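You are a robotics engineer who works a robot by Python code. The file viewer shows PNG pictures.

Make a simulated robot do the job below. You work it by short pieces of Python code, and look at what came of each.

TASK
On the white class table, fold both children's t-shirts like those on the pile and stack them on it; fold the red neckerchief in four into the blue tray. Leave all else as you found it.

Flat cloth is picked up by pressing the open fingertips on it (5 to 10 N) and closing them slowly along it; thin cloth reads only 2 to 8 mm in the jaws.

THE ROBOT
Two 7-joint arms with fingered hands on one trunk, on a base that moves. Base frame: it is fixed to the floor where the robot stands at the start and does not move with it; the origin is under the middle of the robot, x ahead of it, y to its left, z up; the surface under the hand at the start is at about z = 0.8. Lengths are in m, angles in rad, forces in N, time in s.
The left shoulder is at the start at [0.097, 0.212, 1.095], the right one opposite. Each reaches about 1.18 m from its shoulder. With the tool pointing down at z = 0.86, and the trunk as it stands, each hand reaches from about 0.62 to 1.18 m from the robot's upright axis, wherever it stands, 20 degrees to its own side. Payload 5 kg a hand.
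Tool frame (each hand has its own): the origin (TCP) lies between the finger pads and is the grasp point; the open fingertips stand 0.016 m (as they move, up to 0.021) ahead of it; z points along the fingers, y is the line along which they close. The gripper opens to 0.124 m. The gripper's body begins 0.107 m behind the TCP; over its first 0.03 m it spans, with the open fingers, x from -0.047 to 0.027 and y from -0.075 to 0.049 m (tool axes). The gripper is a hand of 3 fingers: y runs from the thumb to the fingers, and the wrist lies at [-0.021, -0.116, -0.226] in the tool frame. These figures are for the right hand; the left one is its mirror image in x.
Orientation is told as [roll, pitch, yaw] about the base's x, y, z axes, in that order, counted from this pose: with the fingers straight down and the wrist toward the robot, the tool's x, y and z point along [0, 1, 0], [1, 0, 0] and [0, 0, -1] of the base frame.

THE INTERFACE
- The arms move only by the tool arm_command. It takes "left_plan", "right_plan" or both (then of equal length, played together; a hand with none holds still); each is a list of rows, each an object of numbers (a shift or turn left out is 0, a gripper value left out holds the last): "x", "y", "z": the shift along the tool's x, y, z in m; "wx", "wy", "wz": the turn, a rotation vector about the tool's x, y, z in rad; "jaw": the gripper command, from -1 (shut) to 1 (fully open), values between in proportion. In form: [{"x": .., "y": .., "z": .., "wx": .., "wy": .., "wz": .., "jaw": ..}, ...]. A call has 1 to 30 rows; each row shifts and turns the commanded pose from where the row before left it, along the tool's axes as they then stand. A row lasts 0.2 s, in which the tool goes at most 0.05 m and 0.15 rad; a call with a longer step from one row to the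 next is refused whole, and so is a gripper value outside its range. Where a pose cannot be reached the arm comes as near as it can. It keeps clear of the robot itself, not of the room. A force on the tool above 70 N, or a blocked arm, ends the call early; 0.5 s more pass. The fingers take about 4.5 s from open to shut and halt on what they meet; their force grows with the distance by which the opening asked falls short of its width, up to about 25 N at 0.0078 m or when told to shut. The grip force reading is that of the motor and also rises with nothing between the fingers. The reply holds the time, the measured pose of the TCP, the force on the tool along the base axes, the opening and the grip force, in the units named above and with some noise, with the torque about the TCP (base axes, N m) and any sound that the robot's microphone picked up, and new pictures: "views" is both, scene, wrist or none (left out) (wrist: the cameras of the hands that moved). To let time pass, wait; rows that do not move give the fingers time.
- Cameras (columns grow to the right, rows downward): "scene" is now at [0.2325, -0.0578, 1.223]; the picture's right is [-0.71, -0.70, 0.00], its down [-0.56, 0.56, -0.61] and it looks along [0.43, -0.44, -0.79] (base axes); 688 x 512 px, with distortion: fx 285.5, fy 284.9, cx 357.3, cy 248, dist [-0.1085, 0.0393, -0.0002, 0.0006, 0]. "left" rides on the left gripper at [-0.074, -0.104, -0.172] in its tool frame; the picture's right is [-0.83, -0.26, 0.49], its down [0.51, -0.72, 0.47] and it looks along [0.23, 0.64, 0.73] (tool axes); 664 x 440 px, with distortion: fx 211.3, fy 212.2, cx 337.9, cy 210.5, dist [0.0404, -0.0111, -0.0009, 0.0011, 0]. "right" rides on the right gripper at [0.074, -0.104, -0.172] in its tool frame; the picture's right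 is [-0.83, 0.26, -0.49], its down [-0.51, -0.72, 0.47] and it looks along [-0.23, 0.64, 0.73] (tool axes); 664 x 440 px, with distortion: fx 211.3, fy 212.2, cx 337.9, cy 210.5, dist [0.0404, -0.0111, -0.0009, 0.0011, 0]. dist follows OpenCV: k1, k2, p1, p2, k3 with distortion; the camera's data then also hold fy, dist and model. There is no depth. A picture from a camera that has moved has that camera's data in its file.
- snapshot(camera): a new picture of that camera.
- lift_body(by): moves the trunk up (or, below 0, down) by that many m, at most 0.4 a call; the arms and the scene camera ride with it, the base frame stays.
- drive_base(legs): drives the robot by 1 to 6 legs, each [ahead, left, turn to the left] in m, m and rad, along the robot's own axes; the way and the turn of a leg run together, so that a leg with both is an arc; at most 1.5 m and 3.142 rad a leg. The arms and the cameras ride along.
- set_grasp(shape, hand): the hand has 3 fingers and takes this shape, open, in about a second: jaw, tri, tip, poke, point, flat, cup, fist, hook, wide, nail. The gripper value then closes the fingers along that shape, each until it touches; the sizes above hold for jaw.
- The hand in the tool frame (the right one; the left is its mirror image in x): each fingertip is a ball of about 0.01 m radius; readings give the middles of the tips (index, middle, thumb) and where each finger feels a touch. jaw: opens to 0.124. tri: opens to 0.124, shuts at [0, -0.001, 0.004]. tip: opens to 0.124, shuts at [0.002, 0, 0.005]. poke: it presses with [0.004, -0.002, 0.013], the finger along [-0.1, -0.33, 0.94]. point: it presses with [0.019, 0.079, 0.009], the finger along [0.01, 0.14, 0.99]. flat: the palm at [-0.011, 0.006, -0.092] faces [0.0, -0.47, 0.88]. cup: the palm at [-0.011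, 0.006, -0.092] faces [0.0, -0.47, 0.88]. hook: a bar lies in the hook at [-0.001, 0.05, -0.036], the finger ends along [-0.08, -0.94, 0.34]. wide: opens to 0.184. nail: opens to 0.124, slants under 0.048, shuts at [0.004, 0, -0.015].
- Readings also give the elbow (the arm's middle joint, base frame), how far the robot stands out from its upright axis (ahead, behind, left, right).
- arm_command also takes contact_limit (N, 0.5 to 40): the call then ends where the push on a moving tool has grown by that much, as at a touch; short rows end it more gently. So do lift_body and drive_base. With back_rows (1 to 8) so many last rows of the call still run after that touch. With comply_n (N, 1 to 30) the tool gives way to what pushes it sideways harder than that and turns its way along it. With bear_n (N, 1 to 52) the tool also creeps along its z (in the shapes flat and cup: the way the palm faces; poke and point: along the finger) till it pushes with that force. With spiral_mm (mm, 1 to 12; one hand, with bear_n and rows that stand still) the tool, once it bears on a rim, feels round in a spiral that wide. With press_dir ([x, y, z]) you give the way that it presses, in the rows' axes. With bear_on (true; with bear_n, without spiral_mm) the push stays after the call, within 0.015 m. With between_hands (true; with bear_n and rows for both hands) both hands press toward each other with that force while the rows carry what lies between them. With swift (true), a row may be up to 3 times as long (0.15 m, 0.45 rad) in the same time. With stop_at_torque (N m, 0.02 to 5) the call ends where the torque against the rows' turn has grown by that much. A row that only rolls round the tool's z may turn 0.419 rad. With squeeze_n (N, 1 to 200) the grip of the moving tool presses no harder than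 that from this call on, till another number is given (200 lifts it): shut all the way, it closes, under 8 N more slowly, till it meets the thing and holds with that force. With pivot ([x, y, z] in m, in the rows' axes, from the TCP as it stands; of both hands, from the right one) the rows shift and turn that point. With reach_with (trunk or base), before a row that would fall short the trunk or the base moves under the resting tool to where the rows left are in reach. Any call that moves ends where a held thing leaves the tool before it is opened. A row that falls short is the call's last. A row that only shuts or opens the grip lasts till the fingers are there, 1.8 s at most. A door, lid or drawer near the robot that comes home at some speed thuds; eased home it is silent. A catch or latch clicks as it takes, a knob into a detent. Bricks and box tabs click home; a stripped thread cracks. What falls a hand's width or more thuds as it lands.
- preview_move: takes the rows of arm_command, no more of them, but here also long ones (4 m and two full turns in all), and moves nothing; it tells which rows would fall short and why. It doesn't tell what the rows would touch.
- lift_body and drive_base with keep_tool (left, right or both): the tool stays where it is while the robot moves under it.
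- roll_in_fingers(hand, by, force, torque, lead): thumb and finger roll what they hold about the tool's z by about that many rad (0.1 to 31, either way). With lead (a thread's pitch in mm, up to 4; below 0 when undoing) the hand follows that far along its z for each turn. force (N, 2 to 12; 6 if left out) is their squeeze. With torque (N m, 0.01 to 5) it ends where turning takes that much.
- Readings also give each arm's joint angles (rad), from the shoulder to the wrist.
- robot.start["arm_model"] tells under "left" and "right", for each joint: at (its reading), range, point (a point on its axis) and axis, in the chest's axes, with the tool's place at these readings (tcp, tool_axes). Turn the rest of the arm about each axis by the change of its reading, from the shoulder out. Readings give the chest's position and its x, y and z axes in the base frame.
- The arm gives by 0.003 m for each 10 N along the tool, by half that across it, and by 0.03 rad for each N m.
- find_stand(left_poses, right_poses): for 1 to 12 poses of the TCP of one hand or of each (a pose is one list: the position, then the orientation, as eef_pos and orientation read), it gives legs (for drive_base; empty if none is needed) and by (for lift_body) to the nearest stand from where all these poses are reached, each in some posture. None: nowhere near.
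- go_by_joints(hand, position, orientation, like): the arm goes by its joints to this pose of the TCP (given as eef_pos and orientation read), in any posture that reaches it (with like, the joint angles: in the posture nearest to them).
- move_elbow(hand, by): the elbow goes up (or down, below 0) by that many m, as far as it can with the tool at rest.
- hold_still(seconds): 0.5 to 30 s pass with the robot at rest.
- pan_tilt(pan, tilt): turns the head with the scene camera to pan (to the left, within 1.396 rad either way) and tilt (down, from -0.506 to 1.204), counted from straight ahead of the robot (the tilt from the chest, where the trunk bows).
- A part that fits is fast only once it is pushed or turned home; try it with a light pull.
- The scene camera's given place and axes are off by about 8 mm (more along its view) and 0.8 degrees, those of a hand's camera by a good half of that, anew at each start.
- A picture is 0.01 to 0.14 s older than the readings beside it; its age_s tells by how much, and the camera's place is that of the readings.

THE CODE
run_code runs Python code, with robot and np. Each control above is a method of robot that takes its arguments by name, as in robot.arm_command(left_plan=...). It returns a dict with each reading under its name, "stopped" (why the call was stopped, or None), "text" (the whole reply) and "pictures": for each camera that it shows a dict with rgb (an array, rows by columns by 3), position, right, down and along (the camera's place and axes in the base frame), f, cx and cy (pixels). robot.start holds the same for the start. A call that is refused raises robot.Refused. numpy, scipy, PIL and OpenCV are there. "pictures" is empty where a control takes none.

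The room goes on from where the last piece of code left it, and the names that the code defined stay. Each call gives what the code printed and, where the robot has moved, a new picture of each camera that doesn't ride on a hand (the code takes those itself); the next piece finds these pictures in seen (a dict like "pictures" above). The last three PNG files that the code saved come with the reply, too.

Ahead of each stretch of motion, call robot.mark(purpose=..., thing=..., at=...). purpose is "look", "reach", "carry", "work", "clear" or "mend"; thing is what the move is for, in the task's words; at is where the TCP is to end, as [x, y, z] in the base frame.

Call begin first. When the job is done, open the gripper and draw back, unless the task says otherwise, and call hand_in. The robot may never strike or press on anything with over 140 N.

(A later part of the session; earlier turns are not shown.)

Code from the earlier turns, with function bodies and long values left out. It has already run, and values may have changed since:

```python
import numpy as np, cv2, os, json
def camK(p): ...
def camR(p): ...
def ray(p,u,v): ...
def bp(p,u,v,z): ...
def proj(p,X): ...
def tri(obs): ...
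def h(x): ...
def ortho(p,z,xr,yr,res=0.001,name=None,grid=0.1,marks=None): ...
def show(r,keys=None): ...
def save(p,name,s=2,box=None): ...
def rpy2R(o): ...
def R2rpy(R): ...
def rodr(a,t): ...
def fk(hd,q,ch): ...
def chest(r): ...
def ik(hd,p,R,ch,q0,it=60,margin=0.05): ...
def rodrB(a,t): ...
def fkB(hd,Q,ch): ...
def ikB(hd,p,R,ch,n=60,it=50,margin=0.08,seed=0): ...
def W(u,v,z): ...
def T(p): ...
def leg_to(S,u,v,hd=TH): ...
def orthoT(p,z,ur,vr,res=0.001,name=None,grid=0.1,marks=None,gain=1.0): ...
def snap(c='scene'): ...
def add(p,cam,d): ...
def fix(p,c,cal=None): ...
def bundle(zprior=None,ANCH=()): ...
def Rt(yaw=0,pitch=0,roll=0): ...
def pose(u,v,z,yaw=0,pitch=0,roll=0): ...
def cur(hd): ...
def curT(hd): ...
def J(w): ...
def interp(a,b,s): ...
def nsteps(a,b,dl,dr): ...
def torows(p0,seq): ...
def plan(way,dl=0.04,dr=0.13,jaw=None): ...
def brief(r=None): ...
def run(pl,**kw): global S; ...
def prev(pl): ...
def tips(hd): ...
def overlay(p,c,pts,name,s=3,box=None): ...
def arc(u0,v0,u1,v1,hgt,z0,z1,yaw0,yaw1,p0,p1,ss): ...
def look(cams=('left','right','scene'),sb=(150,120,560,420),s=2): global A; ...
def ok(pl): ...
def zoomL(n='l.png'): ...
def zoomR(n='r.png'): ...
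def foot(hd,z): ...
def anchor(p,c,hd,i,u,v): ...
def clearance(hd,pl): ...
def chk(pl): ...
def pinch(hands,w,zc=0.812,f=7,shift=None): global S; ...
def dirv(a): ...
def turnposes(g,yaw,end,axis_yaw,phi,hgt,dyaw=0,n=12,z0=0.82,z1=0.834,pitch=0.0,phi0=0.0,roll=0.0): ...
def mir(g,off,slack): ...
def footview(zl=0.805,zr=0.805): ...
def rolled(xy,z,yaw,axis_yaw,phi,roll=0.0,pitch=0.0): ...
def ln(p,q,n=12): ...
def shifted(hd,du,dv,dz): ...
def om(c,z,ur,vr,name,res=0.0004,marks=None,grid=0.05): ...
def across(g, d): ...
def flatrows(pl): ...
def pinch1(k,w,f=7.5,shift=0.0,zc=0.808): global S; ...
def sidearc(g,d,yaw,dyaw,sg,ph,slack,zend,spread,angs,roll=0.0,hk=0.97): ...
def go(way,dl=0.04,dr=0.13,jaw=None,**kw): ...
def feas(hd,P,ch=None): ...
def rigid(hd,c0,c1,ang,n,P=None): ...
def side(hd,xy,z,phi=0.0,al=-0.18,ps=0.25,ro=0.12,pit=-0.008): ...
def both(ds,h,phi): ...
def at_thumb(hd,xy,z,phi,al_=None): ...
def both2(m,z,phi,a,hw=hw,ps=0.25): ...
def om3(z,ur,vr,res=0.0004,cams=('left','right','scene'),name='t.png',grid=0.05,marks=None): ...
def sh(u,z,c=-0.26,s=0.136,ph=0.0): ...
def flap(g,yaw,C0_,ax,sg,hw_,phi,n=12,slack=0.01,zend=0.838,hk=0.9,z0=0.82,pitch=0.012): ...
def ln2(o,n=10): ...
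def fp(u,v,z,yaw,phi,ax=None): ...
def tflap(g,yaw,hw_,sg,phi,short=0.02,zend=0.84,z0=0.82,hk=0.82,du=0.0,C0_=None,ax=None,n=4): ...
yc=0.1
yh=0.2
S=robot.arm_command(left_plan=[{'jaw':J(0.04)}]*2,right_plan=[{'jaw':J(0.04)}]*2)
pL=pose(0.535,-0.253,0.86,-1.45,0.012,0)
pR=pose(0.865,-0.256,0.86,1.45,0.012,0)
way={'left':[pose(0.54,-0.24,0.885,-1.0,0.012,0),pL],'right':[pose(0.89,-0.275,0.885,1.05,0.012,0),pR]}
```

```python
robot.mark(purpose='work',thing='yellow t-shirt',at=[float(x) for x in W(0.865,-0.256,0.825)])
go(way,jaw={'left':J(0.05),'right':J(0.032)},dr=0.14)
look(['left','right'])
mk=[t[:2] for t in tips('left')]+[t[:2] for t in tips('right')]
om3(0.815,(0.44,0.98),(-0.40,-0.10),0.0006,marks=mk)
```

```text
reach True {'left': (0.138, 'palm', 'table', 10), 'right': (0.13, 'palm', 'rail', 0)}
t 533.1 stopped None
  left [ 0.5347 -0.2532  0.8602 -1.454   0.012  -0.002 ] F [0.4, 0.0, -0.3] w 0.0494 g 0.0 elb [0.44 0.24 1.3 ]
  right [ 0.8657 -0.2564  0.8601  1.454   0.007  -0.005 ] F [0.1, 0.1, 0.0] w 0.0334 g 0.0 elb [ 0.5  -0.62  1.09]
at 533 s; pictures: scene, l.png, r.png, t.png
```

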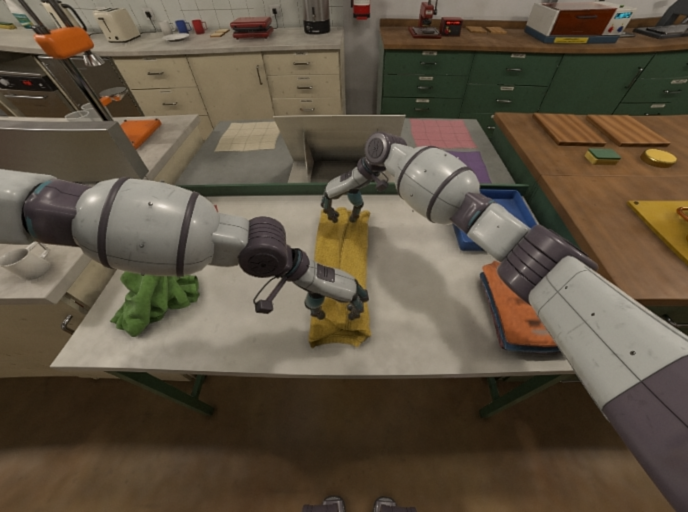

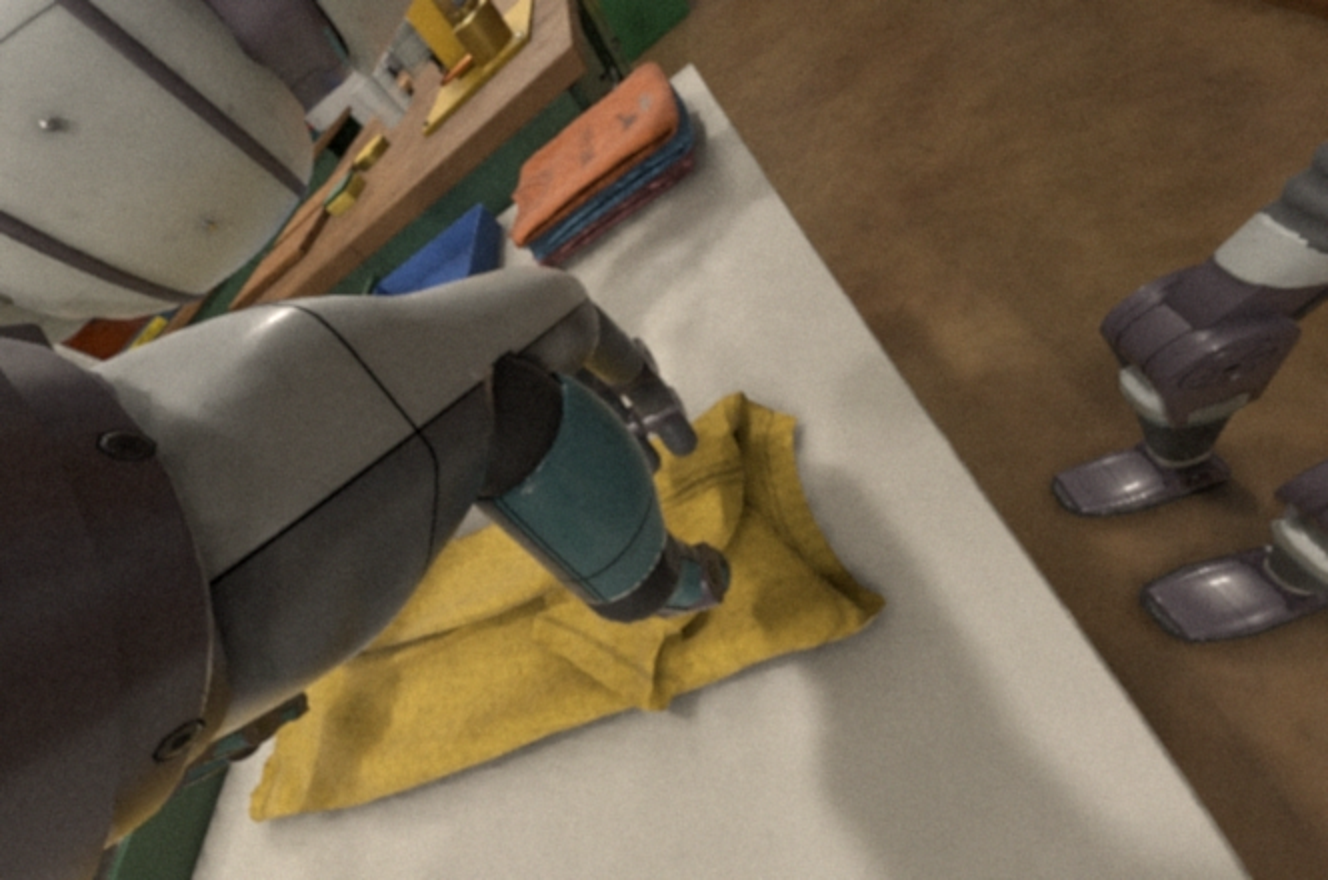

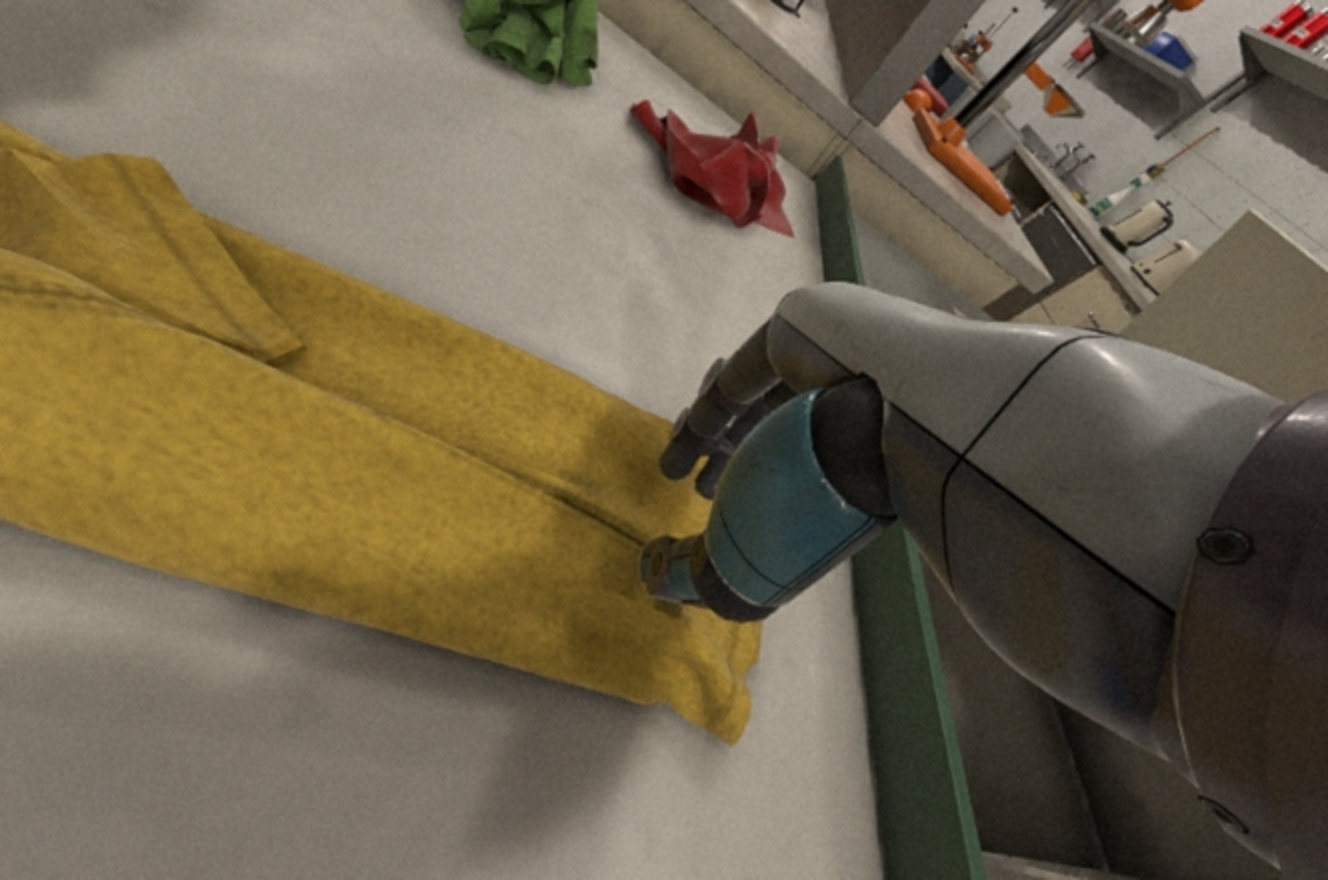

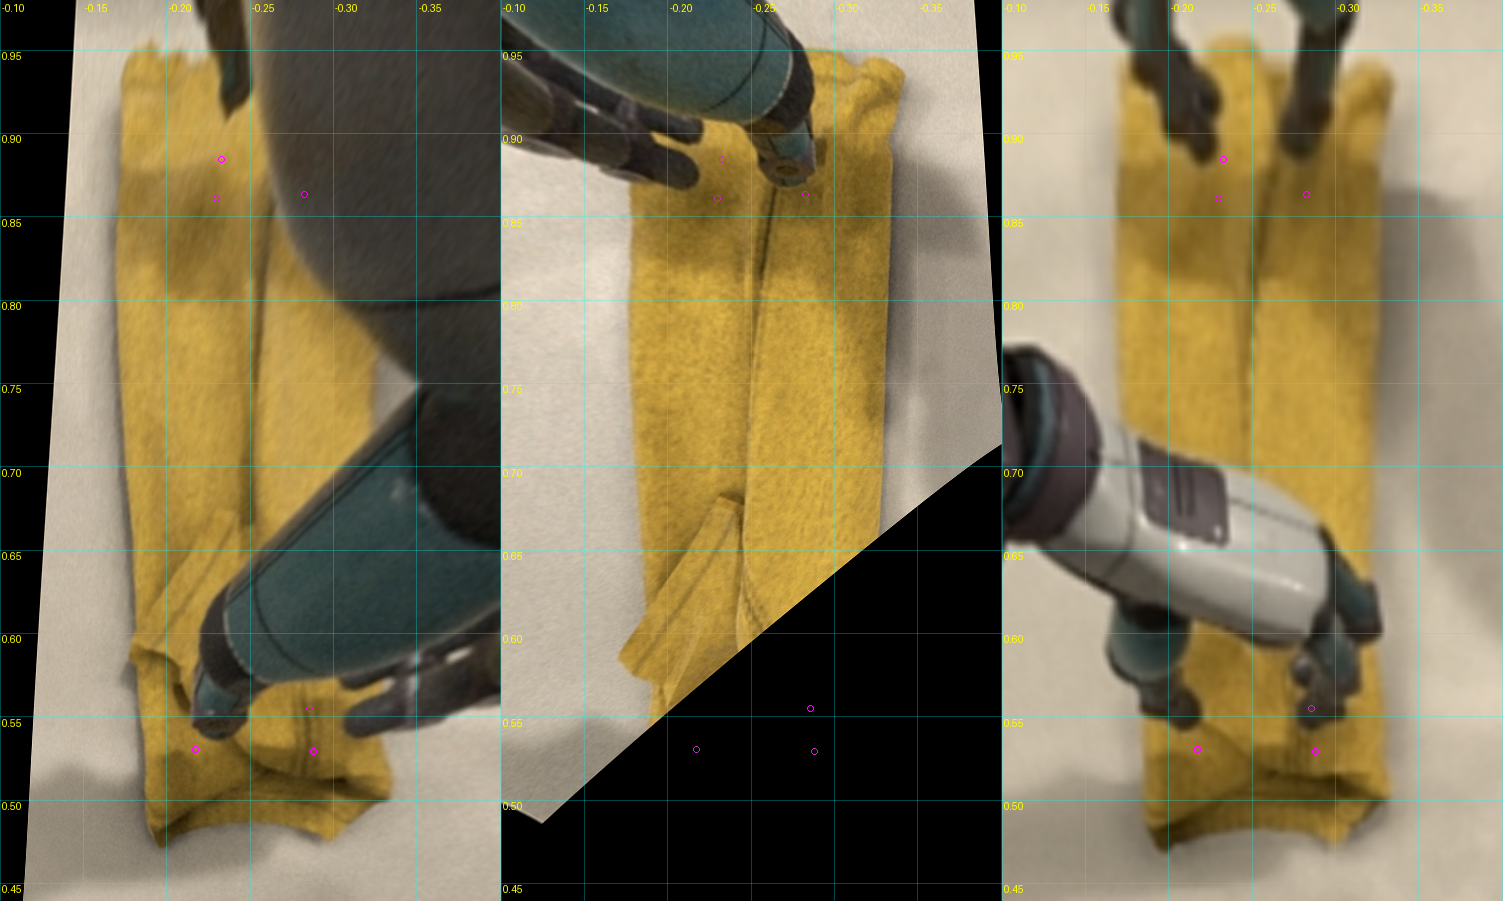

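```python
go({'left':[pose(0.536,-0.253,0.835,-1.45,0.012,0)],'right':[pose(0.86,-0.256,0.833,1.45,0.012,0)]},dl=0.012)
run(plan({'left':[pose(0.536,-0.253,0.812,-1.45,0.012,0)],'right':[pose(0.86,-0.256,0.814,1.45,0.012,0)]},dl=0.004),contact_limit=2.5)
S=robot.arm_command(left_plan=[{}]*3+[{'jaw':J(0.12)}]*2,right_plan=[{}]*3+[{'jaw':J(0.10)}]*2,bear_n=2.5); brief()
look(['left','right'])
om3(0.81,(0.44,0.98),(-0.40,-0.10),0.0006)
```

```text
reach True {'left': (0.113, 'palm', 'table', 2), 'right': (0.111, 'palm', 'table', 2)}
t 534.1 stopped None
  left [ 0.5348 -0.2527  0.8356 -1.452   0.012  -0.003 ] F [0.4, -0.3, -0.2] w 0.0494 g 0.0 elb [0.44 0.23 1.28]
  right [ 0.8592 -0.2563  0.8333  1.453   0.016   0.002 ] F [0.0, -0.2, 0.6] w 0.0334 g 0.0 elb [ 0.5  -0.61  1.08]
t 535.7 stopped stopped in row 6 (right hand): the force on the tool changed by as much as was asked; the commanded pose now lies on the row's line, as far along as the tool got
  left [ 0.5357 -0.253   0.822  -1.452   0.01   -0.002 ] F [0.4, -0.6, 0.8] w 0.0502 g 0.1 elb [0.44 0.23 1.27]
  right [ 0.8596 -0.2563  0.8229  1.453   0.014   0.002 ] F [0.3, -0.3, 2.8] w 0.0315 g 0.1 elb [ 0.5  -0.61  1.08]
t 538.2 stopped None
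  left [ 0.5359 -0.2535  0.8178 -1.453   0.009  -0.002 ] F [0.3, -0.8, 1.9] w 0.1186 g 0.1 elb [0.44 0.23 1.27]
  right [ 0.8593 -0.2557  0.8233  1.445   0.011   0.    ] F [0.4, 0.3, 3.8] w 0.0882 g 9.6 elb [ 0.5  -0.61  1.08]
at 539 s; pictures: scene, l.png, r.png, t.png
```

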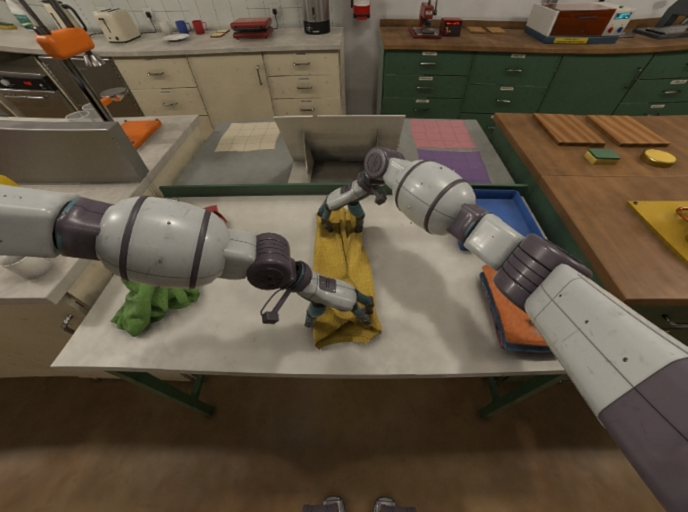

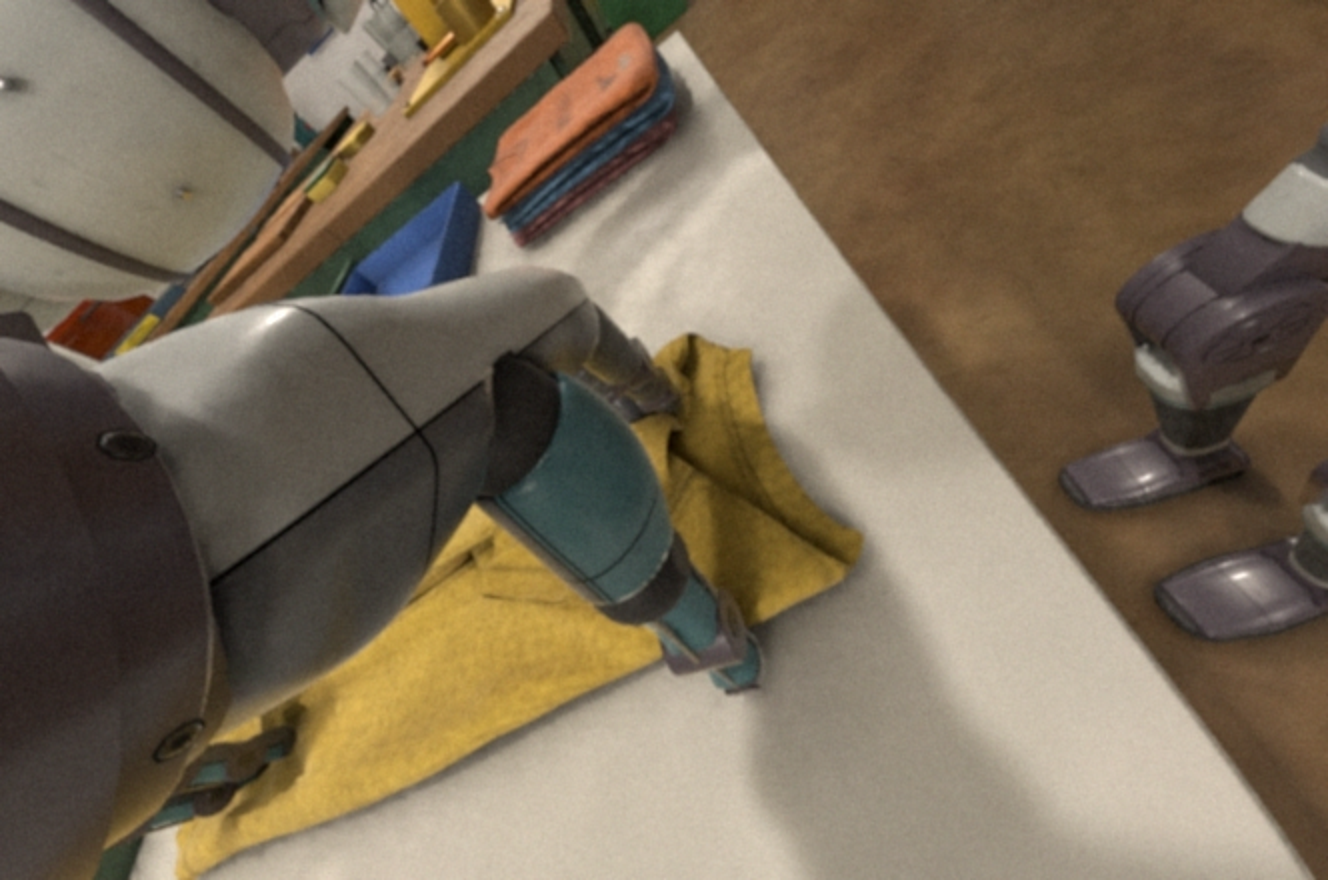

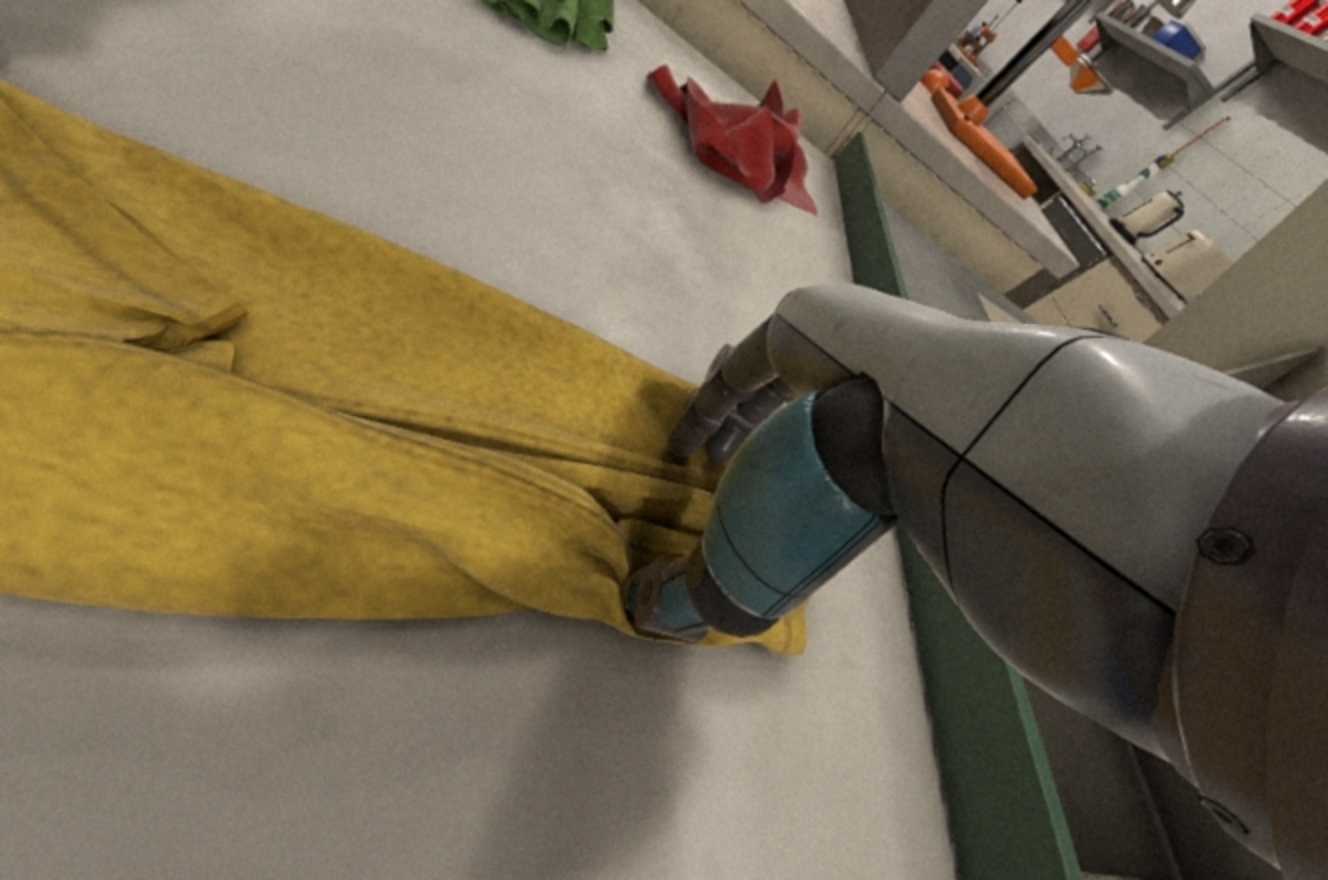

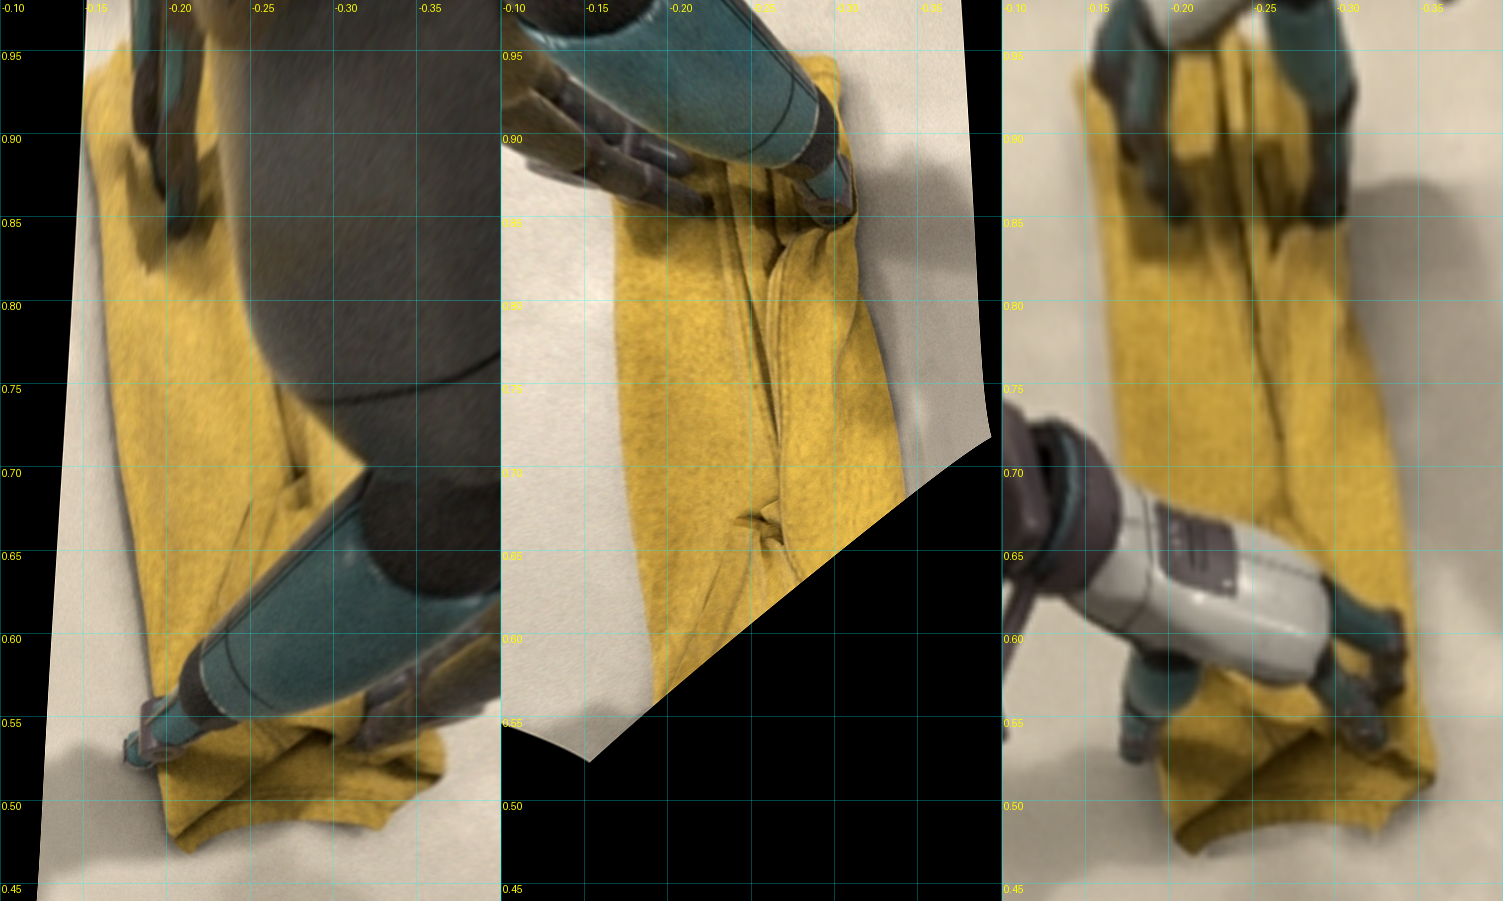

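```python
robot.mark(purpose='clear',thing='yellow t-shirt',at=[float(x) for x in W(0.82,-0.30,0.89)])
go({'left':[shifted('left',0,0,0.035),pose(0.56,-0.19,0.895,-1.2,0.012,0)],'right':[shifted('right',0,0,0.035),pose(0.86,-0.33,0.895,1.0,0.012,0)]},dl=[0.018,0.035],jaw={'left':[None,J(0.05)],'right':[J(0.088),J(0.04)]})
look(['left','right'])
om3(0.812,(0.44,0.98),(-0.40,-0.10),0.0006)
```

```text
reach True {'left': (0.113, 'palm', 'table', 0), 'right': (0.119, 'palm', 'table', 0)}
t 541.0 stopped None
  left [ 0.5599 -0.1899  0.8944 -1.194   0.014   0.003 ] F [0.3, -0.4, -0.4] w 0.0524 g 0.0 elb [0.37 0.29 1.31]
  right [ 0.8612 -0.3303  0.8929  1.002   0.012  -0.006 ] F [0.5, 0.2, -0.1] w 0.0395 g 0.1 elb [ 0.47 -0.71  1.09]
at 541 s; pictures: scene, l.png, r.png, t.png
```

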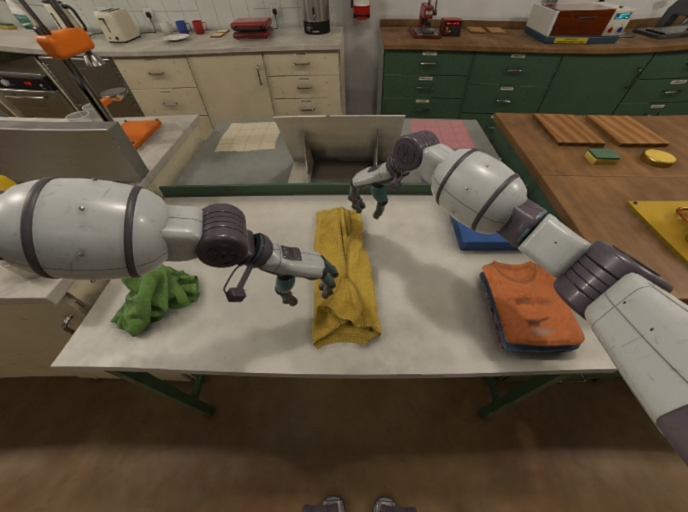

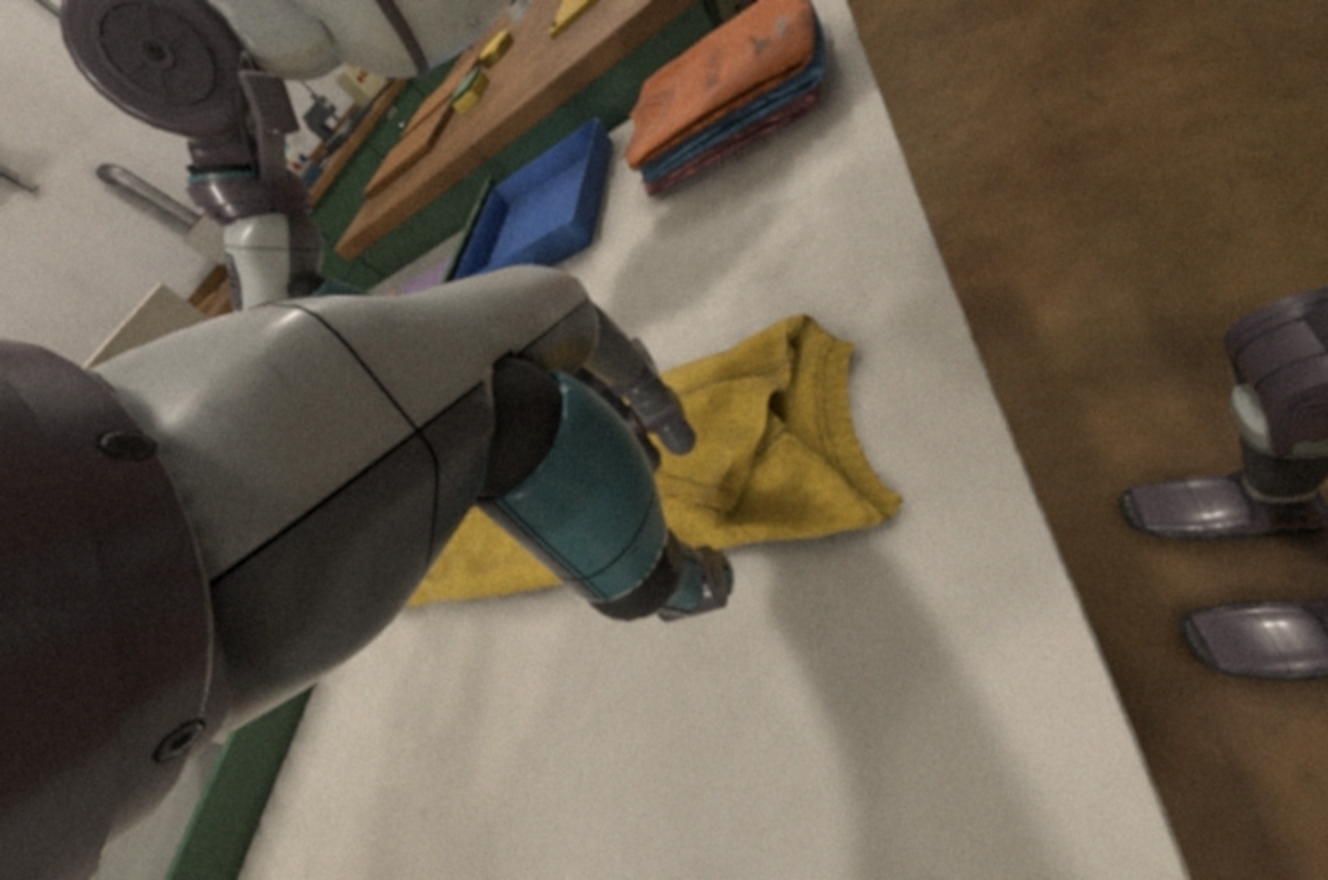

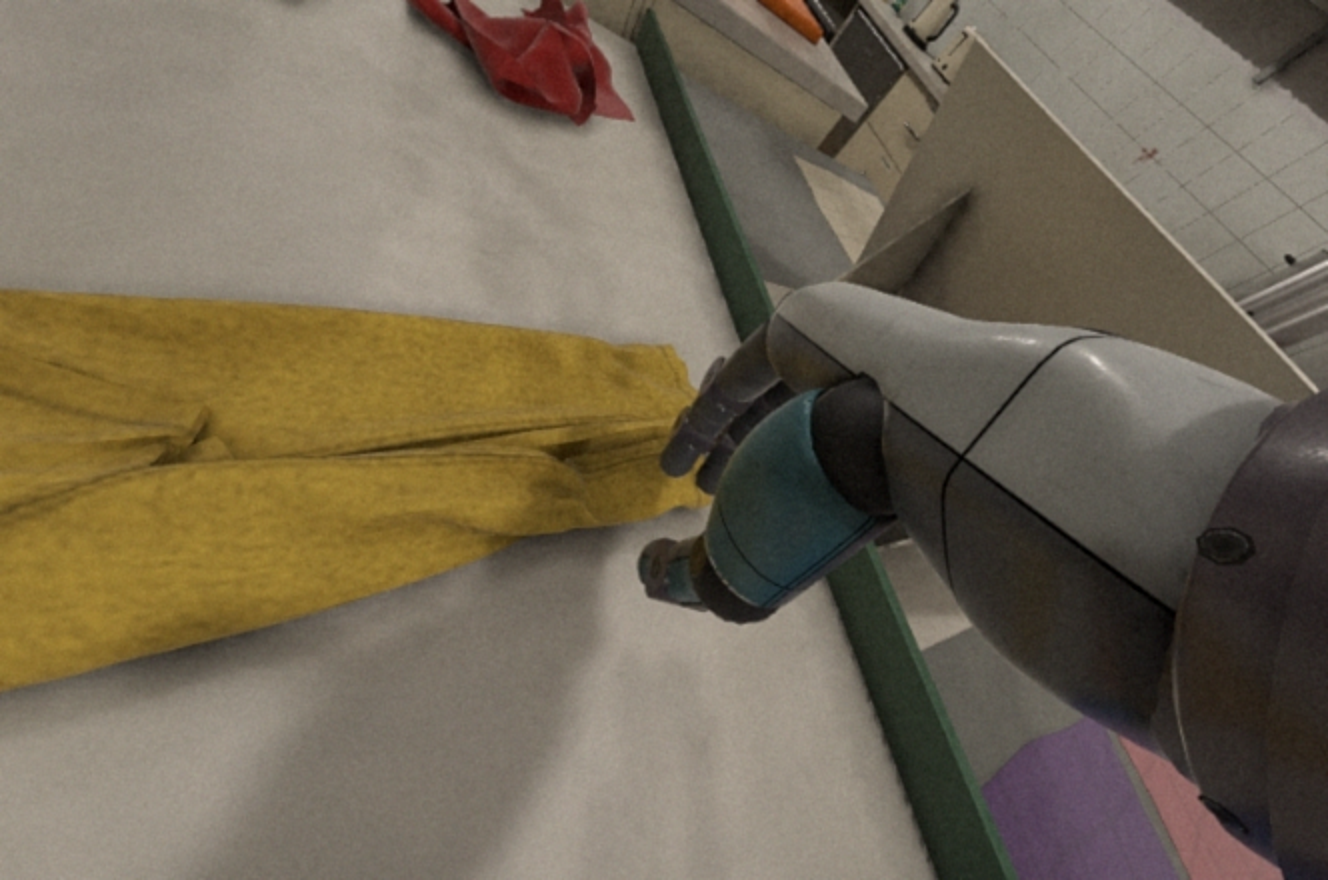

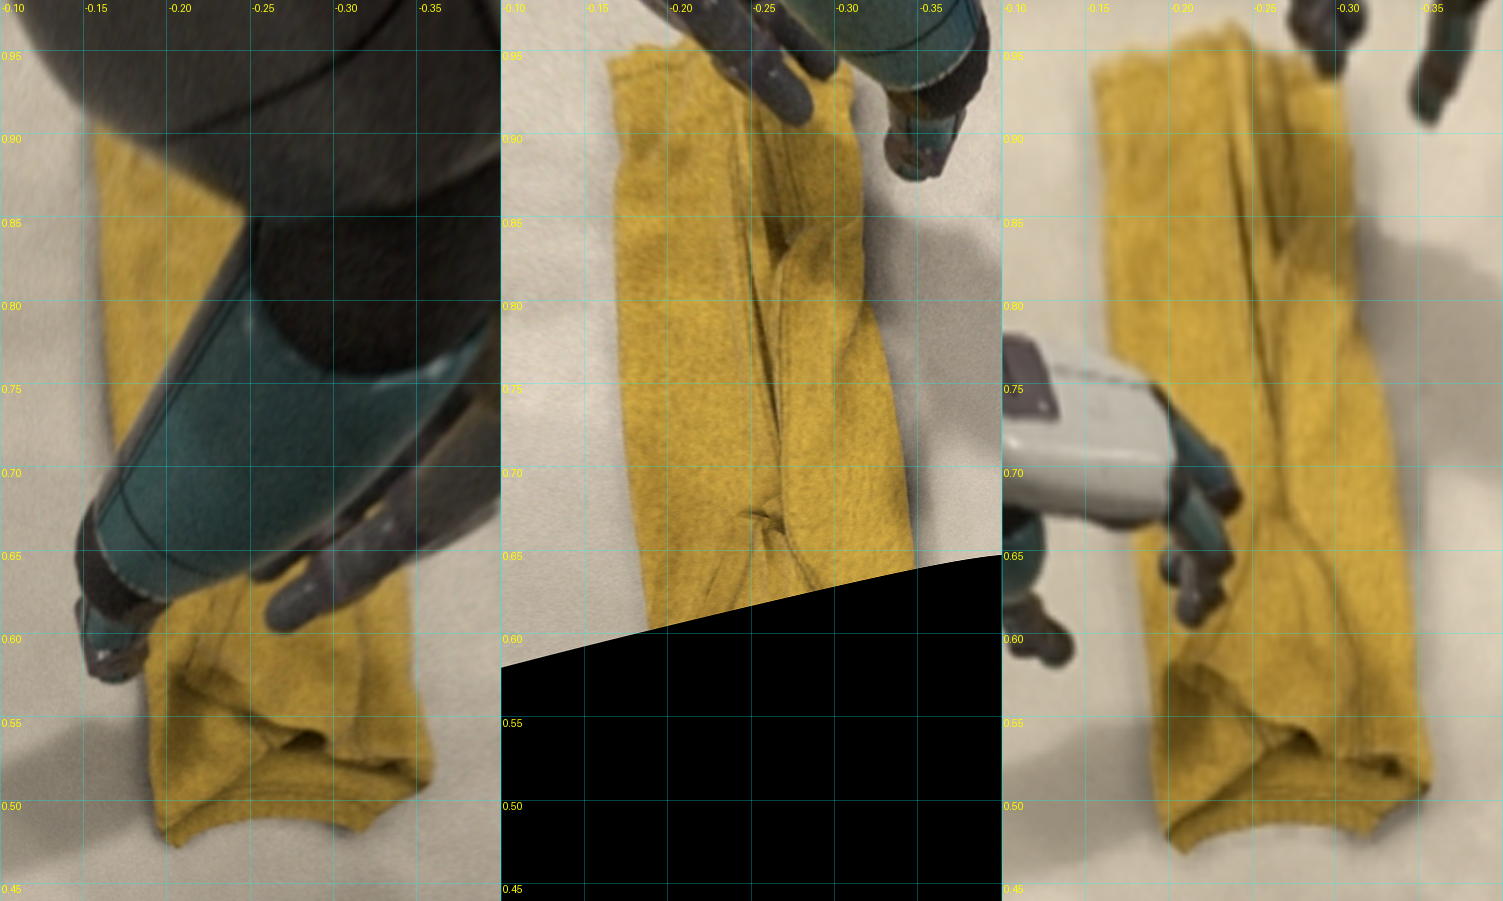

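```python
print(T(S['chest position']), S['robot x, y, heading'])
ch0=chest(S)
def chs(du,dv,dz): 
    c=list(ch0); c[0]=np.array(c[0])+W(du,dv,dz); return tuple(c)
def pair(u,v,z,phi,hw_=0.056,ps=0.0,ro=0.36,a=0.0):
    n=dirv(a+np.pi/2); m=np.array([u,v])
    return side('left',m+hw_*n,z,phi,a,ps,ro,0.0), side('right',m-hw_*n,z+0.003,phi,a,ps,ro,0.0)
vs=-0.27
for du in (-0.2,-0.3):
  for dz in (0,-0.15):
    c=chs(du,0.04,dz); print('du',du,'dz',dz)
    for nm,P in (('hem',pair(0.79,vs,0.82,0,0.06,0.25,0.12)),('apex',pair(0.6,vs,0.99,-0.4,0.06,0.25,0.12)),('end',pair(0.39,vs,0.84,-0.9,0.06,0.25,0.12)),('back',pair(0.33,vs,0.79,-1.3)),('clamp',pair(0.389,vs,0.803,-1.3)),('lift',pair(0.5,vs,1.15,-0.3)),('lay',pair(0.66,vs,0.9,0.7))):
        print('  ',nm,feas('left',P[0],c),feas('right',P[1],c))
```

```text
[ 0.07397007 -0.30980516  1.326     ] [-0.089, -0.3017, -0.425]
du -0.2 dz 0
   hem (0.69, array([0.29, 0.05, 1.08])) (0.7, array([ 0.29, -0.59,  1.07]))
   apex (0.52, array([0.24, 0.26, 1.23])) (0.51, array([ 0.11, -0.6 ,  0.91]))
   end (0.36, array([-0.15,  0.19,  0.91])) (0.35, array([-0.15, -0.73,  0.91]))
   back (0.7, array([-0.11,  0.22,  0.93])) (0.7, array([-0.11, -0.76,  0.93]))
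   clamp (0.74, array([0.03, 0.24, 0.97])) (0.73, array([-0.07, -0.76,  0.93]))
   lift (0.21, array([0.2 , 0.3 , 1.21])) (0.21, array([ 0.16, -0.55,  0.92]))
   lay (0.82, array([0.34, 0.11, 1.24])) (0.83, array([ 0.34, -0.65,  1.24]))
du -0.2 dz -0.15
   hem (0.64, array([0.34, 0.11, 1.17])) (0.64, array([ 0.34, -0.65,  1.17]))
   apex (0.45, array([0.24, 0.25, 1.27])) (0.45, array([ 0.21, -0.6 ,  0.83]))
   end None None
   back (0.33, array([-0.2 ,  0.21,  0.78])) (0.32, array([-0.12, -0.8 ,  0.81]))
   clamp (0.37, array([-0.16,  0.19,  0.76])) (0.36, array([-0.08, -0.79,  0.8 ]))
   lift (0.26, array([0.17, 0.3 , 1.34])) (0.26, array([ 0.26, -0.74,  1.01]))
   lay (0.67, array([0.34, 0.12, 1.21])) (0.67, array([ 0.34, -0.66,  1.21]))
du -0.3 dz 0
   hem None None
   apex (0.79, array([0.18, 0.22, 1.26])) (0.79, array([ 0.1 , -0.66,  1.  ]))
   end (0.52, array([-0.11,  0.22,  0.94])) (0.51, array([-0.19, -0.68,  0.88]))
   back (0.83, array([-0.14,  0.2 ,  0.92])) (0.82, array([-0.14, -0.74,  0.92]))
   clamp (0.89, array([-0.06,  0.21,  0.95])) (0.88, array([-0.11, -0.73,  0.92]))
   lift (0.46, array([0.13, 0.28, 1.3 ])) (0.46, array([ 0.1 , -0.6 ,  0.97]))
   lay None None
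du -0.3 dz -0.15
   hem (0.46, array([ 0.27, -0.03,  1.13])) (0.48, array([ 0.27, -0.51,  1.14]))
   apex (0.73, array([0.17, 0.23, 1.17])) (0.72, array([ 0.17, -0.77,  1.09]))
   end (0.25, array([0.07, 0.29, 0.99])) (0.25, array([-0.01, -0.82,  0.88]))
   back (0.46, array([-0.24,  0.16,  0.74])) (0.45, array([-0.16, -0.78,  0.8 ]))
   clamp (0.53, array([-0.18,  0.16,  0.75])) (0.52, array([-0.12, -0.77,  0.79]))
   lift (0.51, array([0.14, 0.27, 1.18])) (0.51, array([ 0.17, -0.77,  1.09]))
   lay (0.41, array([ 0.27, -0.03,  1.12])) (0.43, array([ 0.27, -0.52,  1.16]))
at 541 s; pictures: none, as the robot has not moved
```

```python
robot.mark(purpose='work',thing='yellow t-shirt',at=[float(x) for x in W(0.45,-0.275,0.82)])
go({'left':[pose(0.58,-0.262,0.865,-1.15,0.012,0),pose(0.582,-0.266,0.836,-1.15,0.012,0)],'right':[pose(0.865,-0.25,0.865,1.25,0.012,0),pose(0.868,-0.24,0.835,1.25,0.012,0)]},dl=[0.035,0.014],jaw={'right':J(0.06)})
run(plan({'left':[shifted('left',0,0,-0.022)],'right':[shifted('right',0,0,-0.022)]},dl=0.004),contact_limit=2.5)
c0=(0.477,-0.261); c1=(0.352,-0.262)
pl=flatrows(plan({k:rigid(k,c0,c1,-0.092,12) for k in('left','right')},dl=0.02))
assert chk(pl)
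S=robot.arm_command(**{k:[{}]*3+v for k,v in pl.items()},bear_n=3.5); brief()
look(['left','right'])
om3(0.812,(0.30,0.88),(-0.42,-0.12),0.0006)
```

```text
reach True {'left': (0.114, 'palm', 'table', 5), 'right': (0.113, 'palm', 'table', 5)}
t 542.7 stopped None
  left [ 0.5815 -0.2658  0.8365 -1.154   0.01   -0.002 ] F [0.3, -0.1, 0.0] w 0.0498 g 0.1 elb [0.43 0.23 1.25]
  right [ 0.8672 -0.2398  0.8351  1.249   0.016   0.007 ] F [0.2, 0.0, 0.5] w 0.0581 g 0.1 elb [ 0.5  -0.61  1.08]
t 544.4 stopped stopped in row 6 (right hand): the force on the tool changed by as much as was asked; the commanded pose now lies on the row's line, as far along as the tool got
  left [ 0.5814 -0.266   0.8233 -1.154   0.009  -0.    ] F [0.2, -0.3, 1.1] w 0.0502 g 0.1 elb [0.43 0.23 1.24]
  right [ 0.8674 -0.2396  0.823   1.249   0.013   0.005 ] F [0.0, -0.2, 1.7] w 0.06 g 0.0 elb [ 0.49 -0.61  1.07]
reach True {'left': (0.102, 'palm', 'table', 11), 'right': (0.099, 'elbow', 'pile', 11)}
t 547.9 stopped None
  left [ 0.4556 -0.277   0.8225 -1.239   0.003   0.002 ] F [1.6, -0.4, 3.0] w 0.0505 g 0.1 elb [0.4  0.25 1.2 ]
  right [ 0.7421 -0.2769  0.8222  1.157   0.011   0.002 ] F [0.7, 0.3, 3.2] w 0.0608 g 0.1 elb [ 0.42 -0.72  1.03]
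at 549 s; pictures: scene, l.png, r.png, t.png
```

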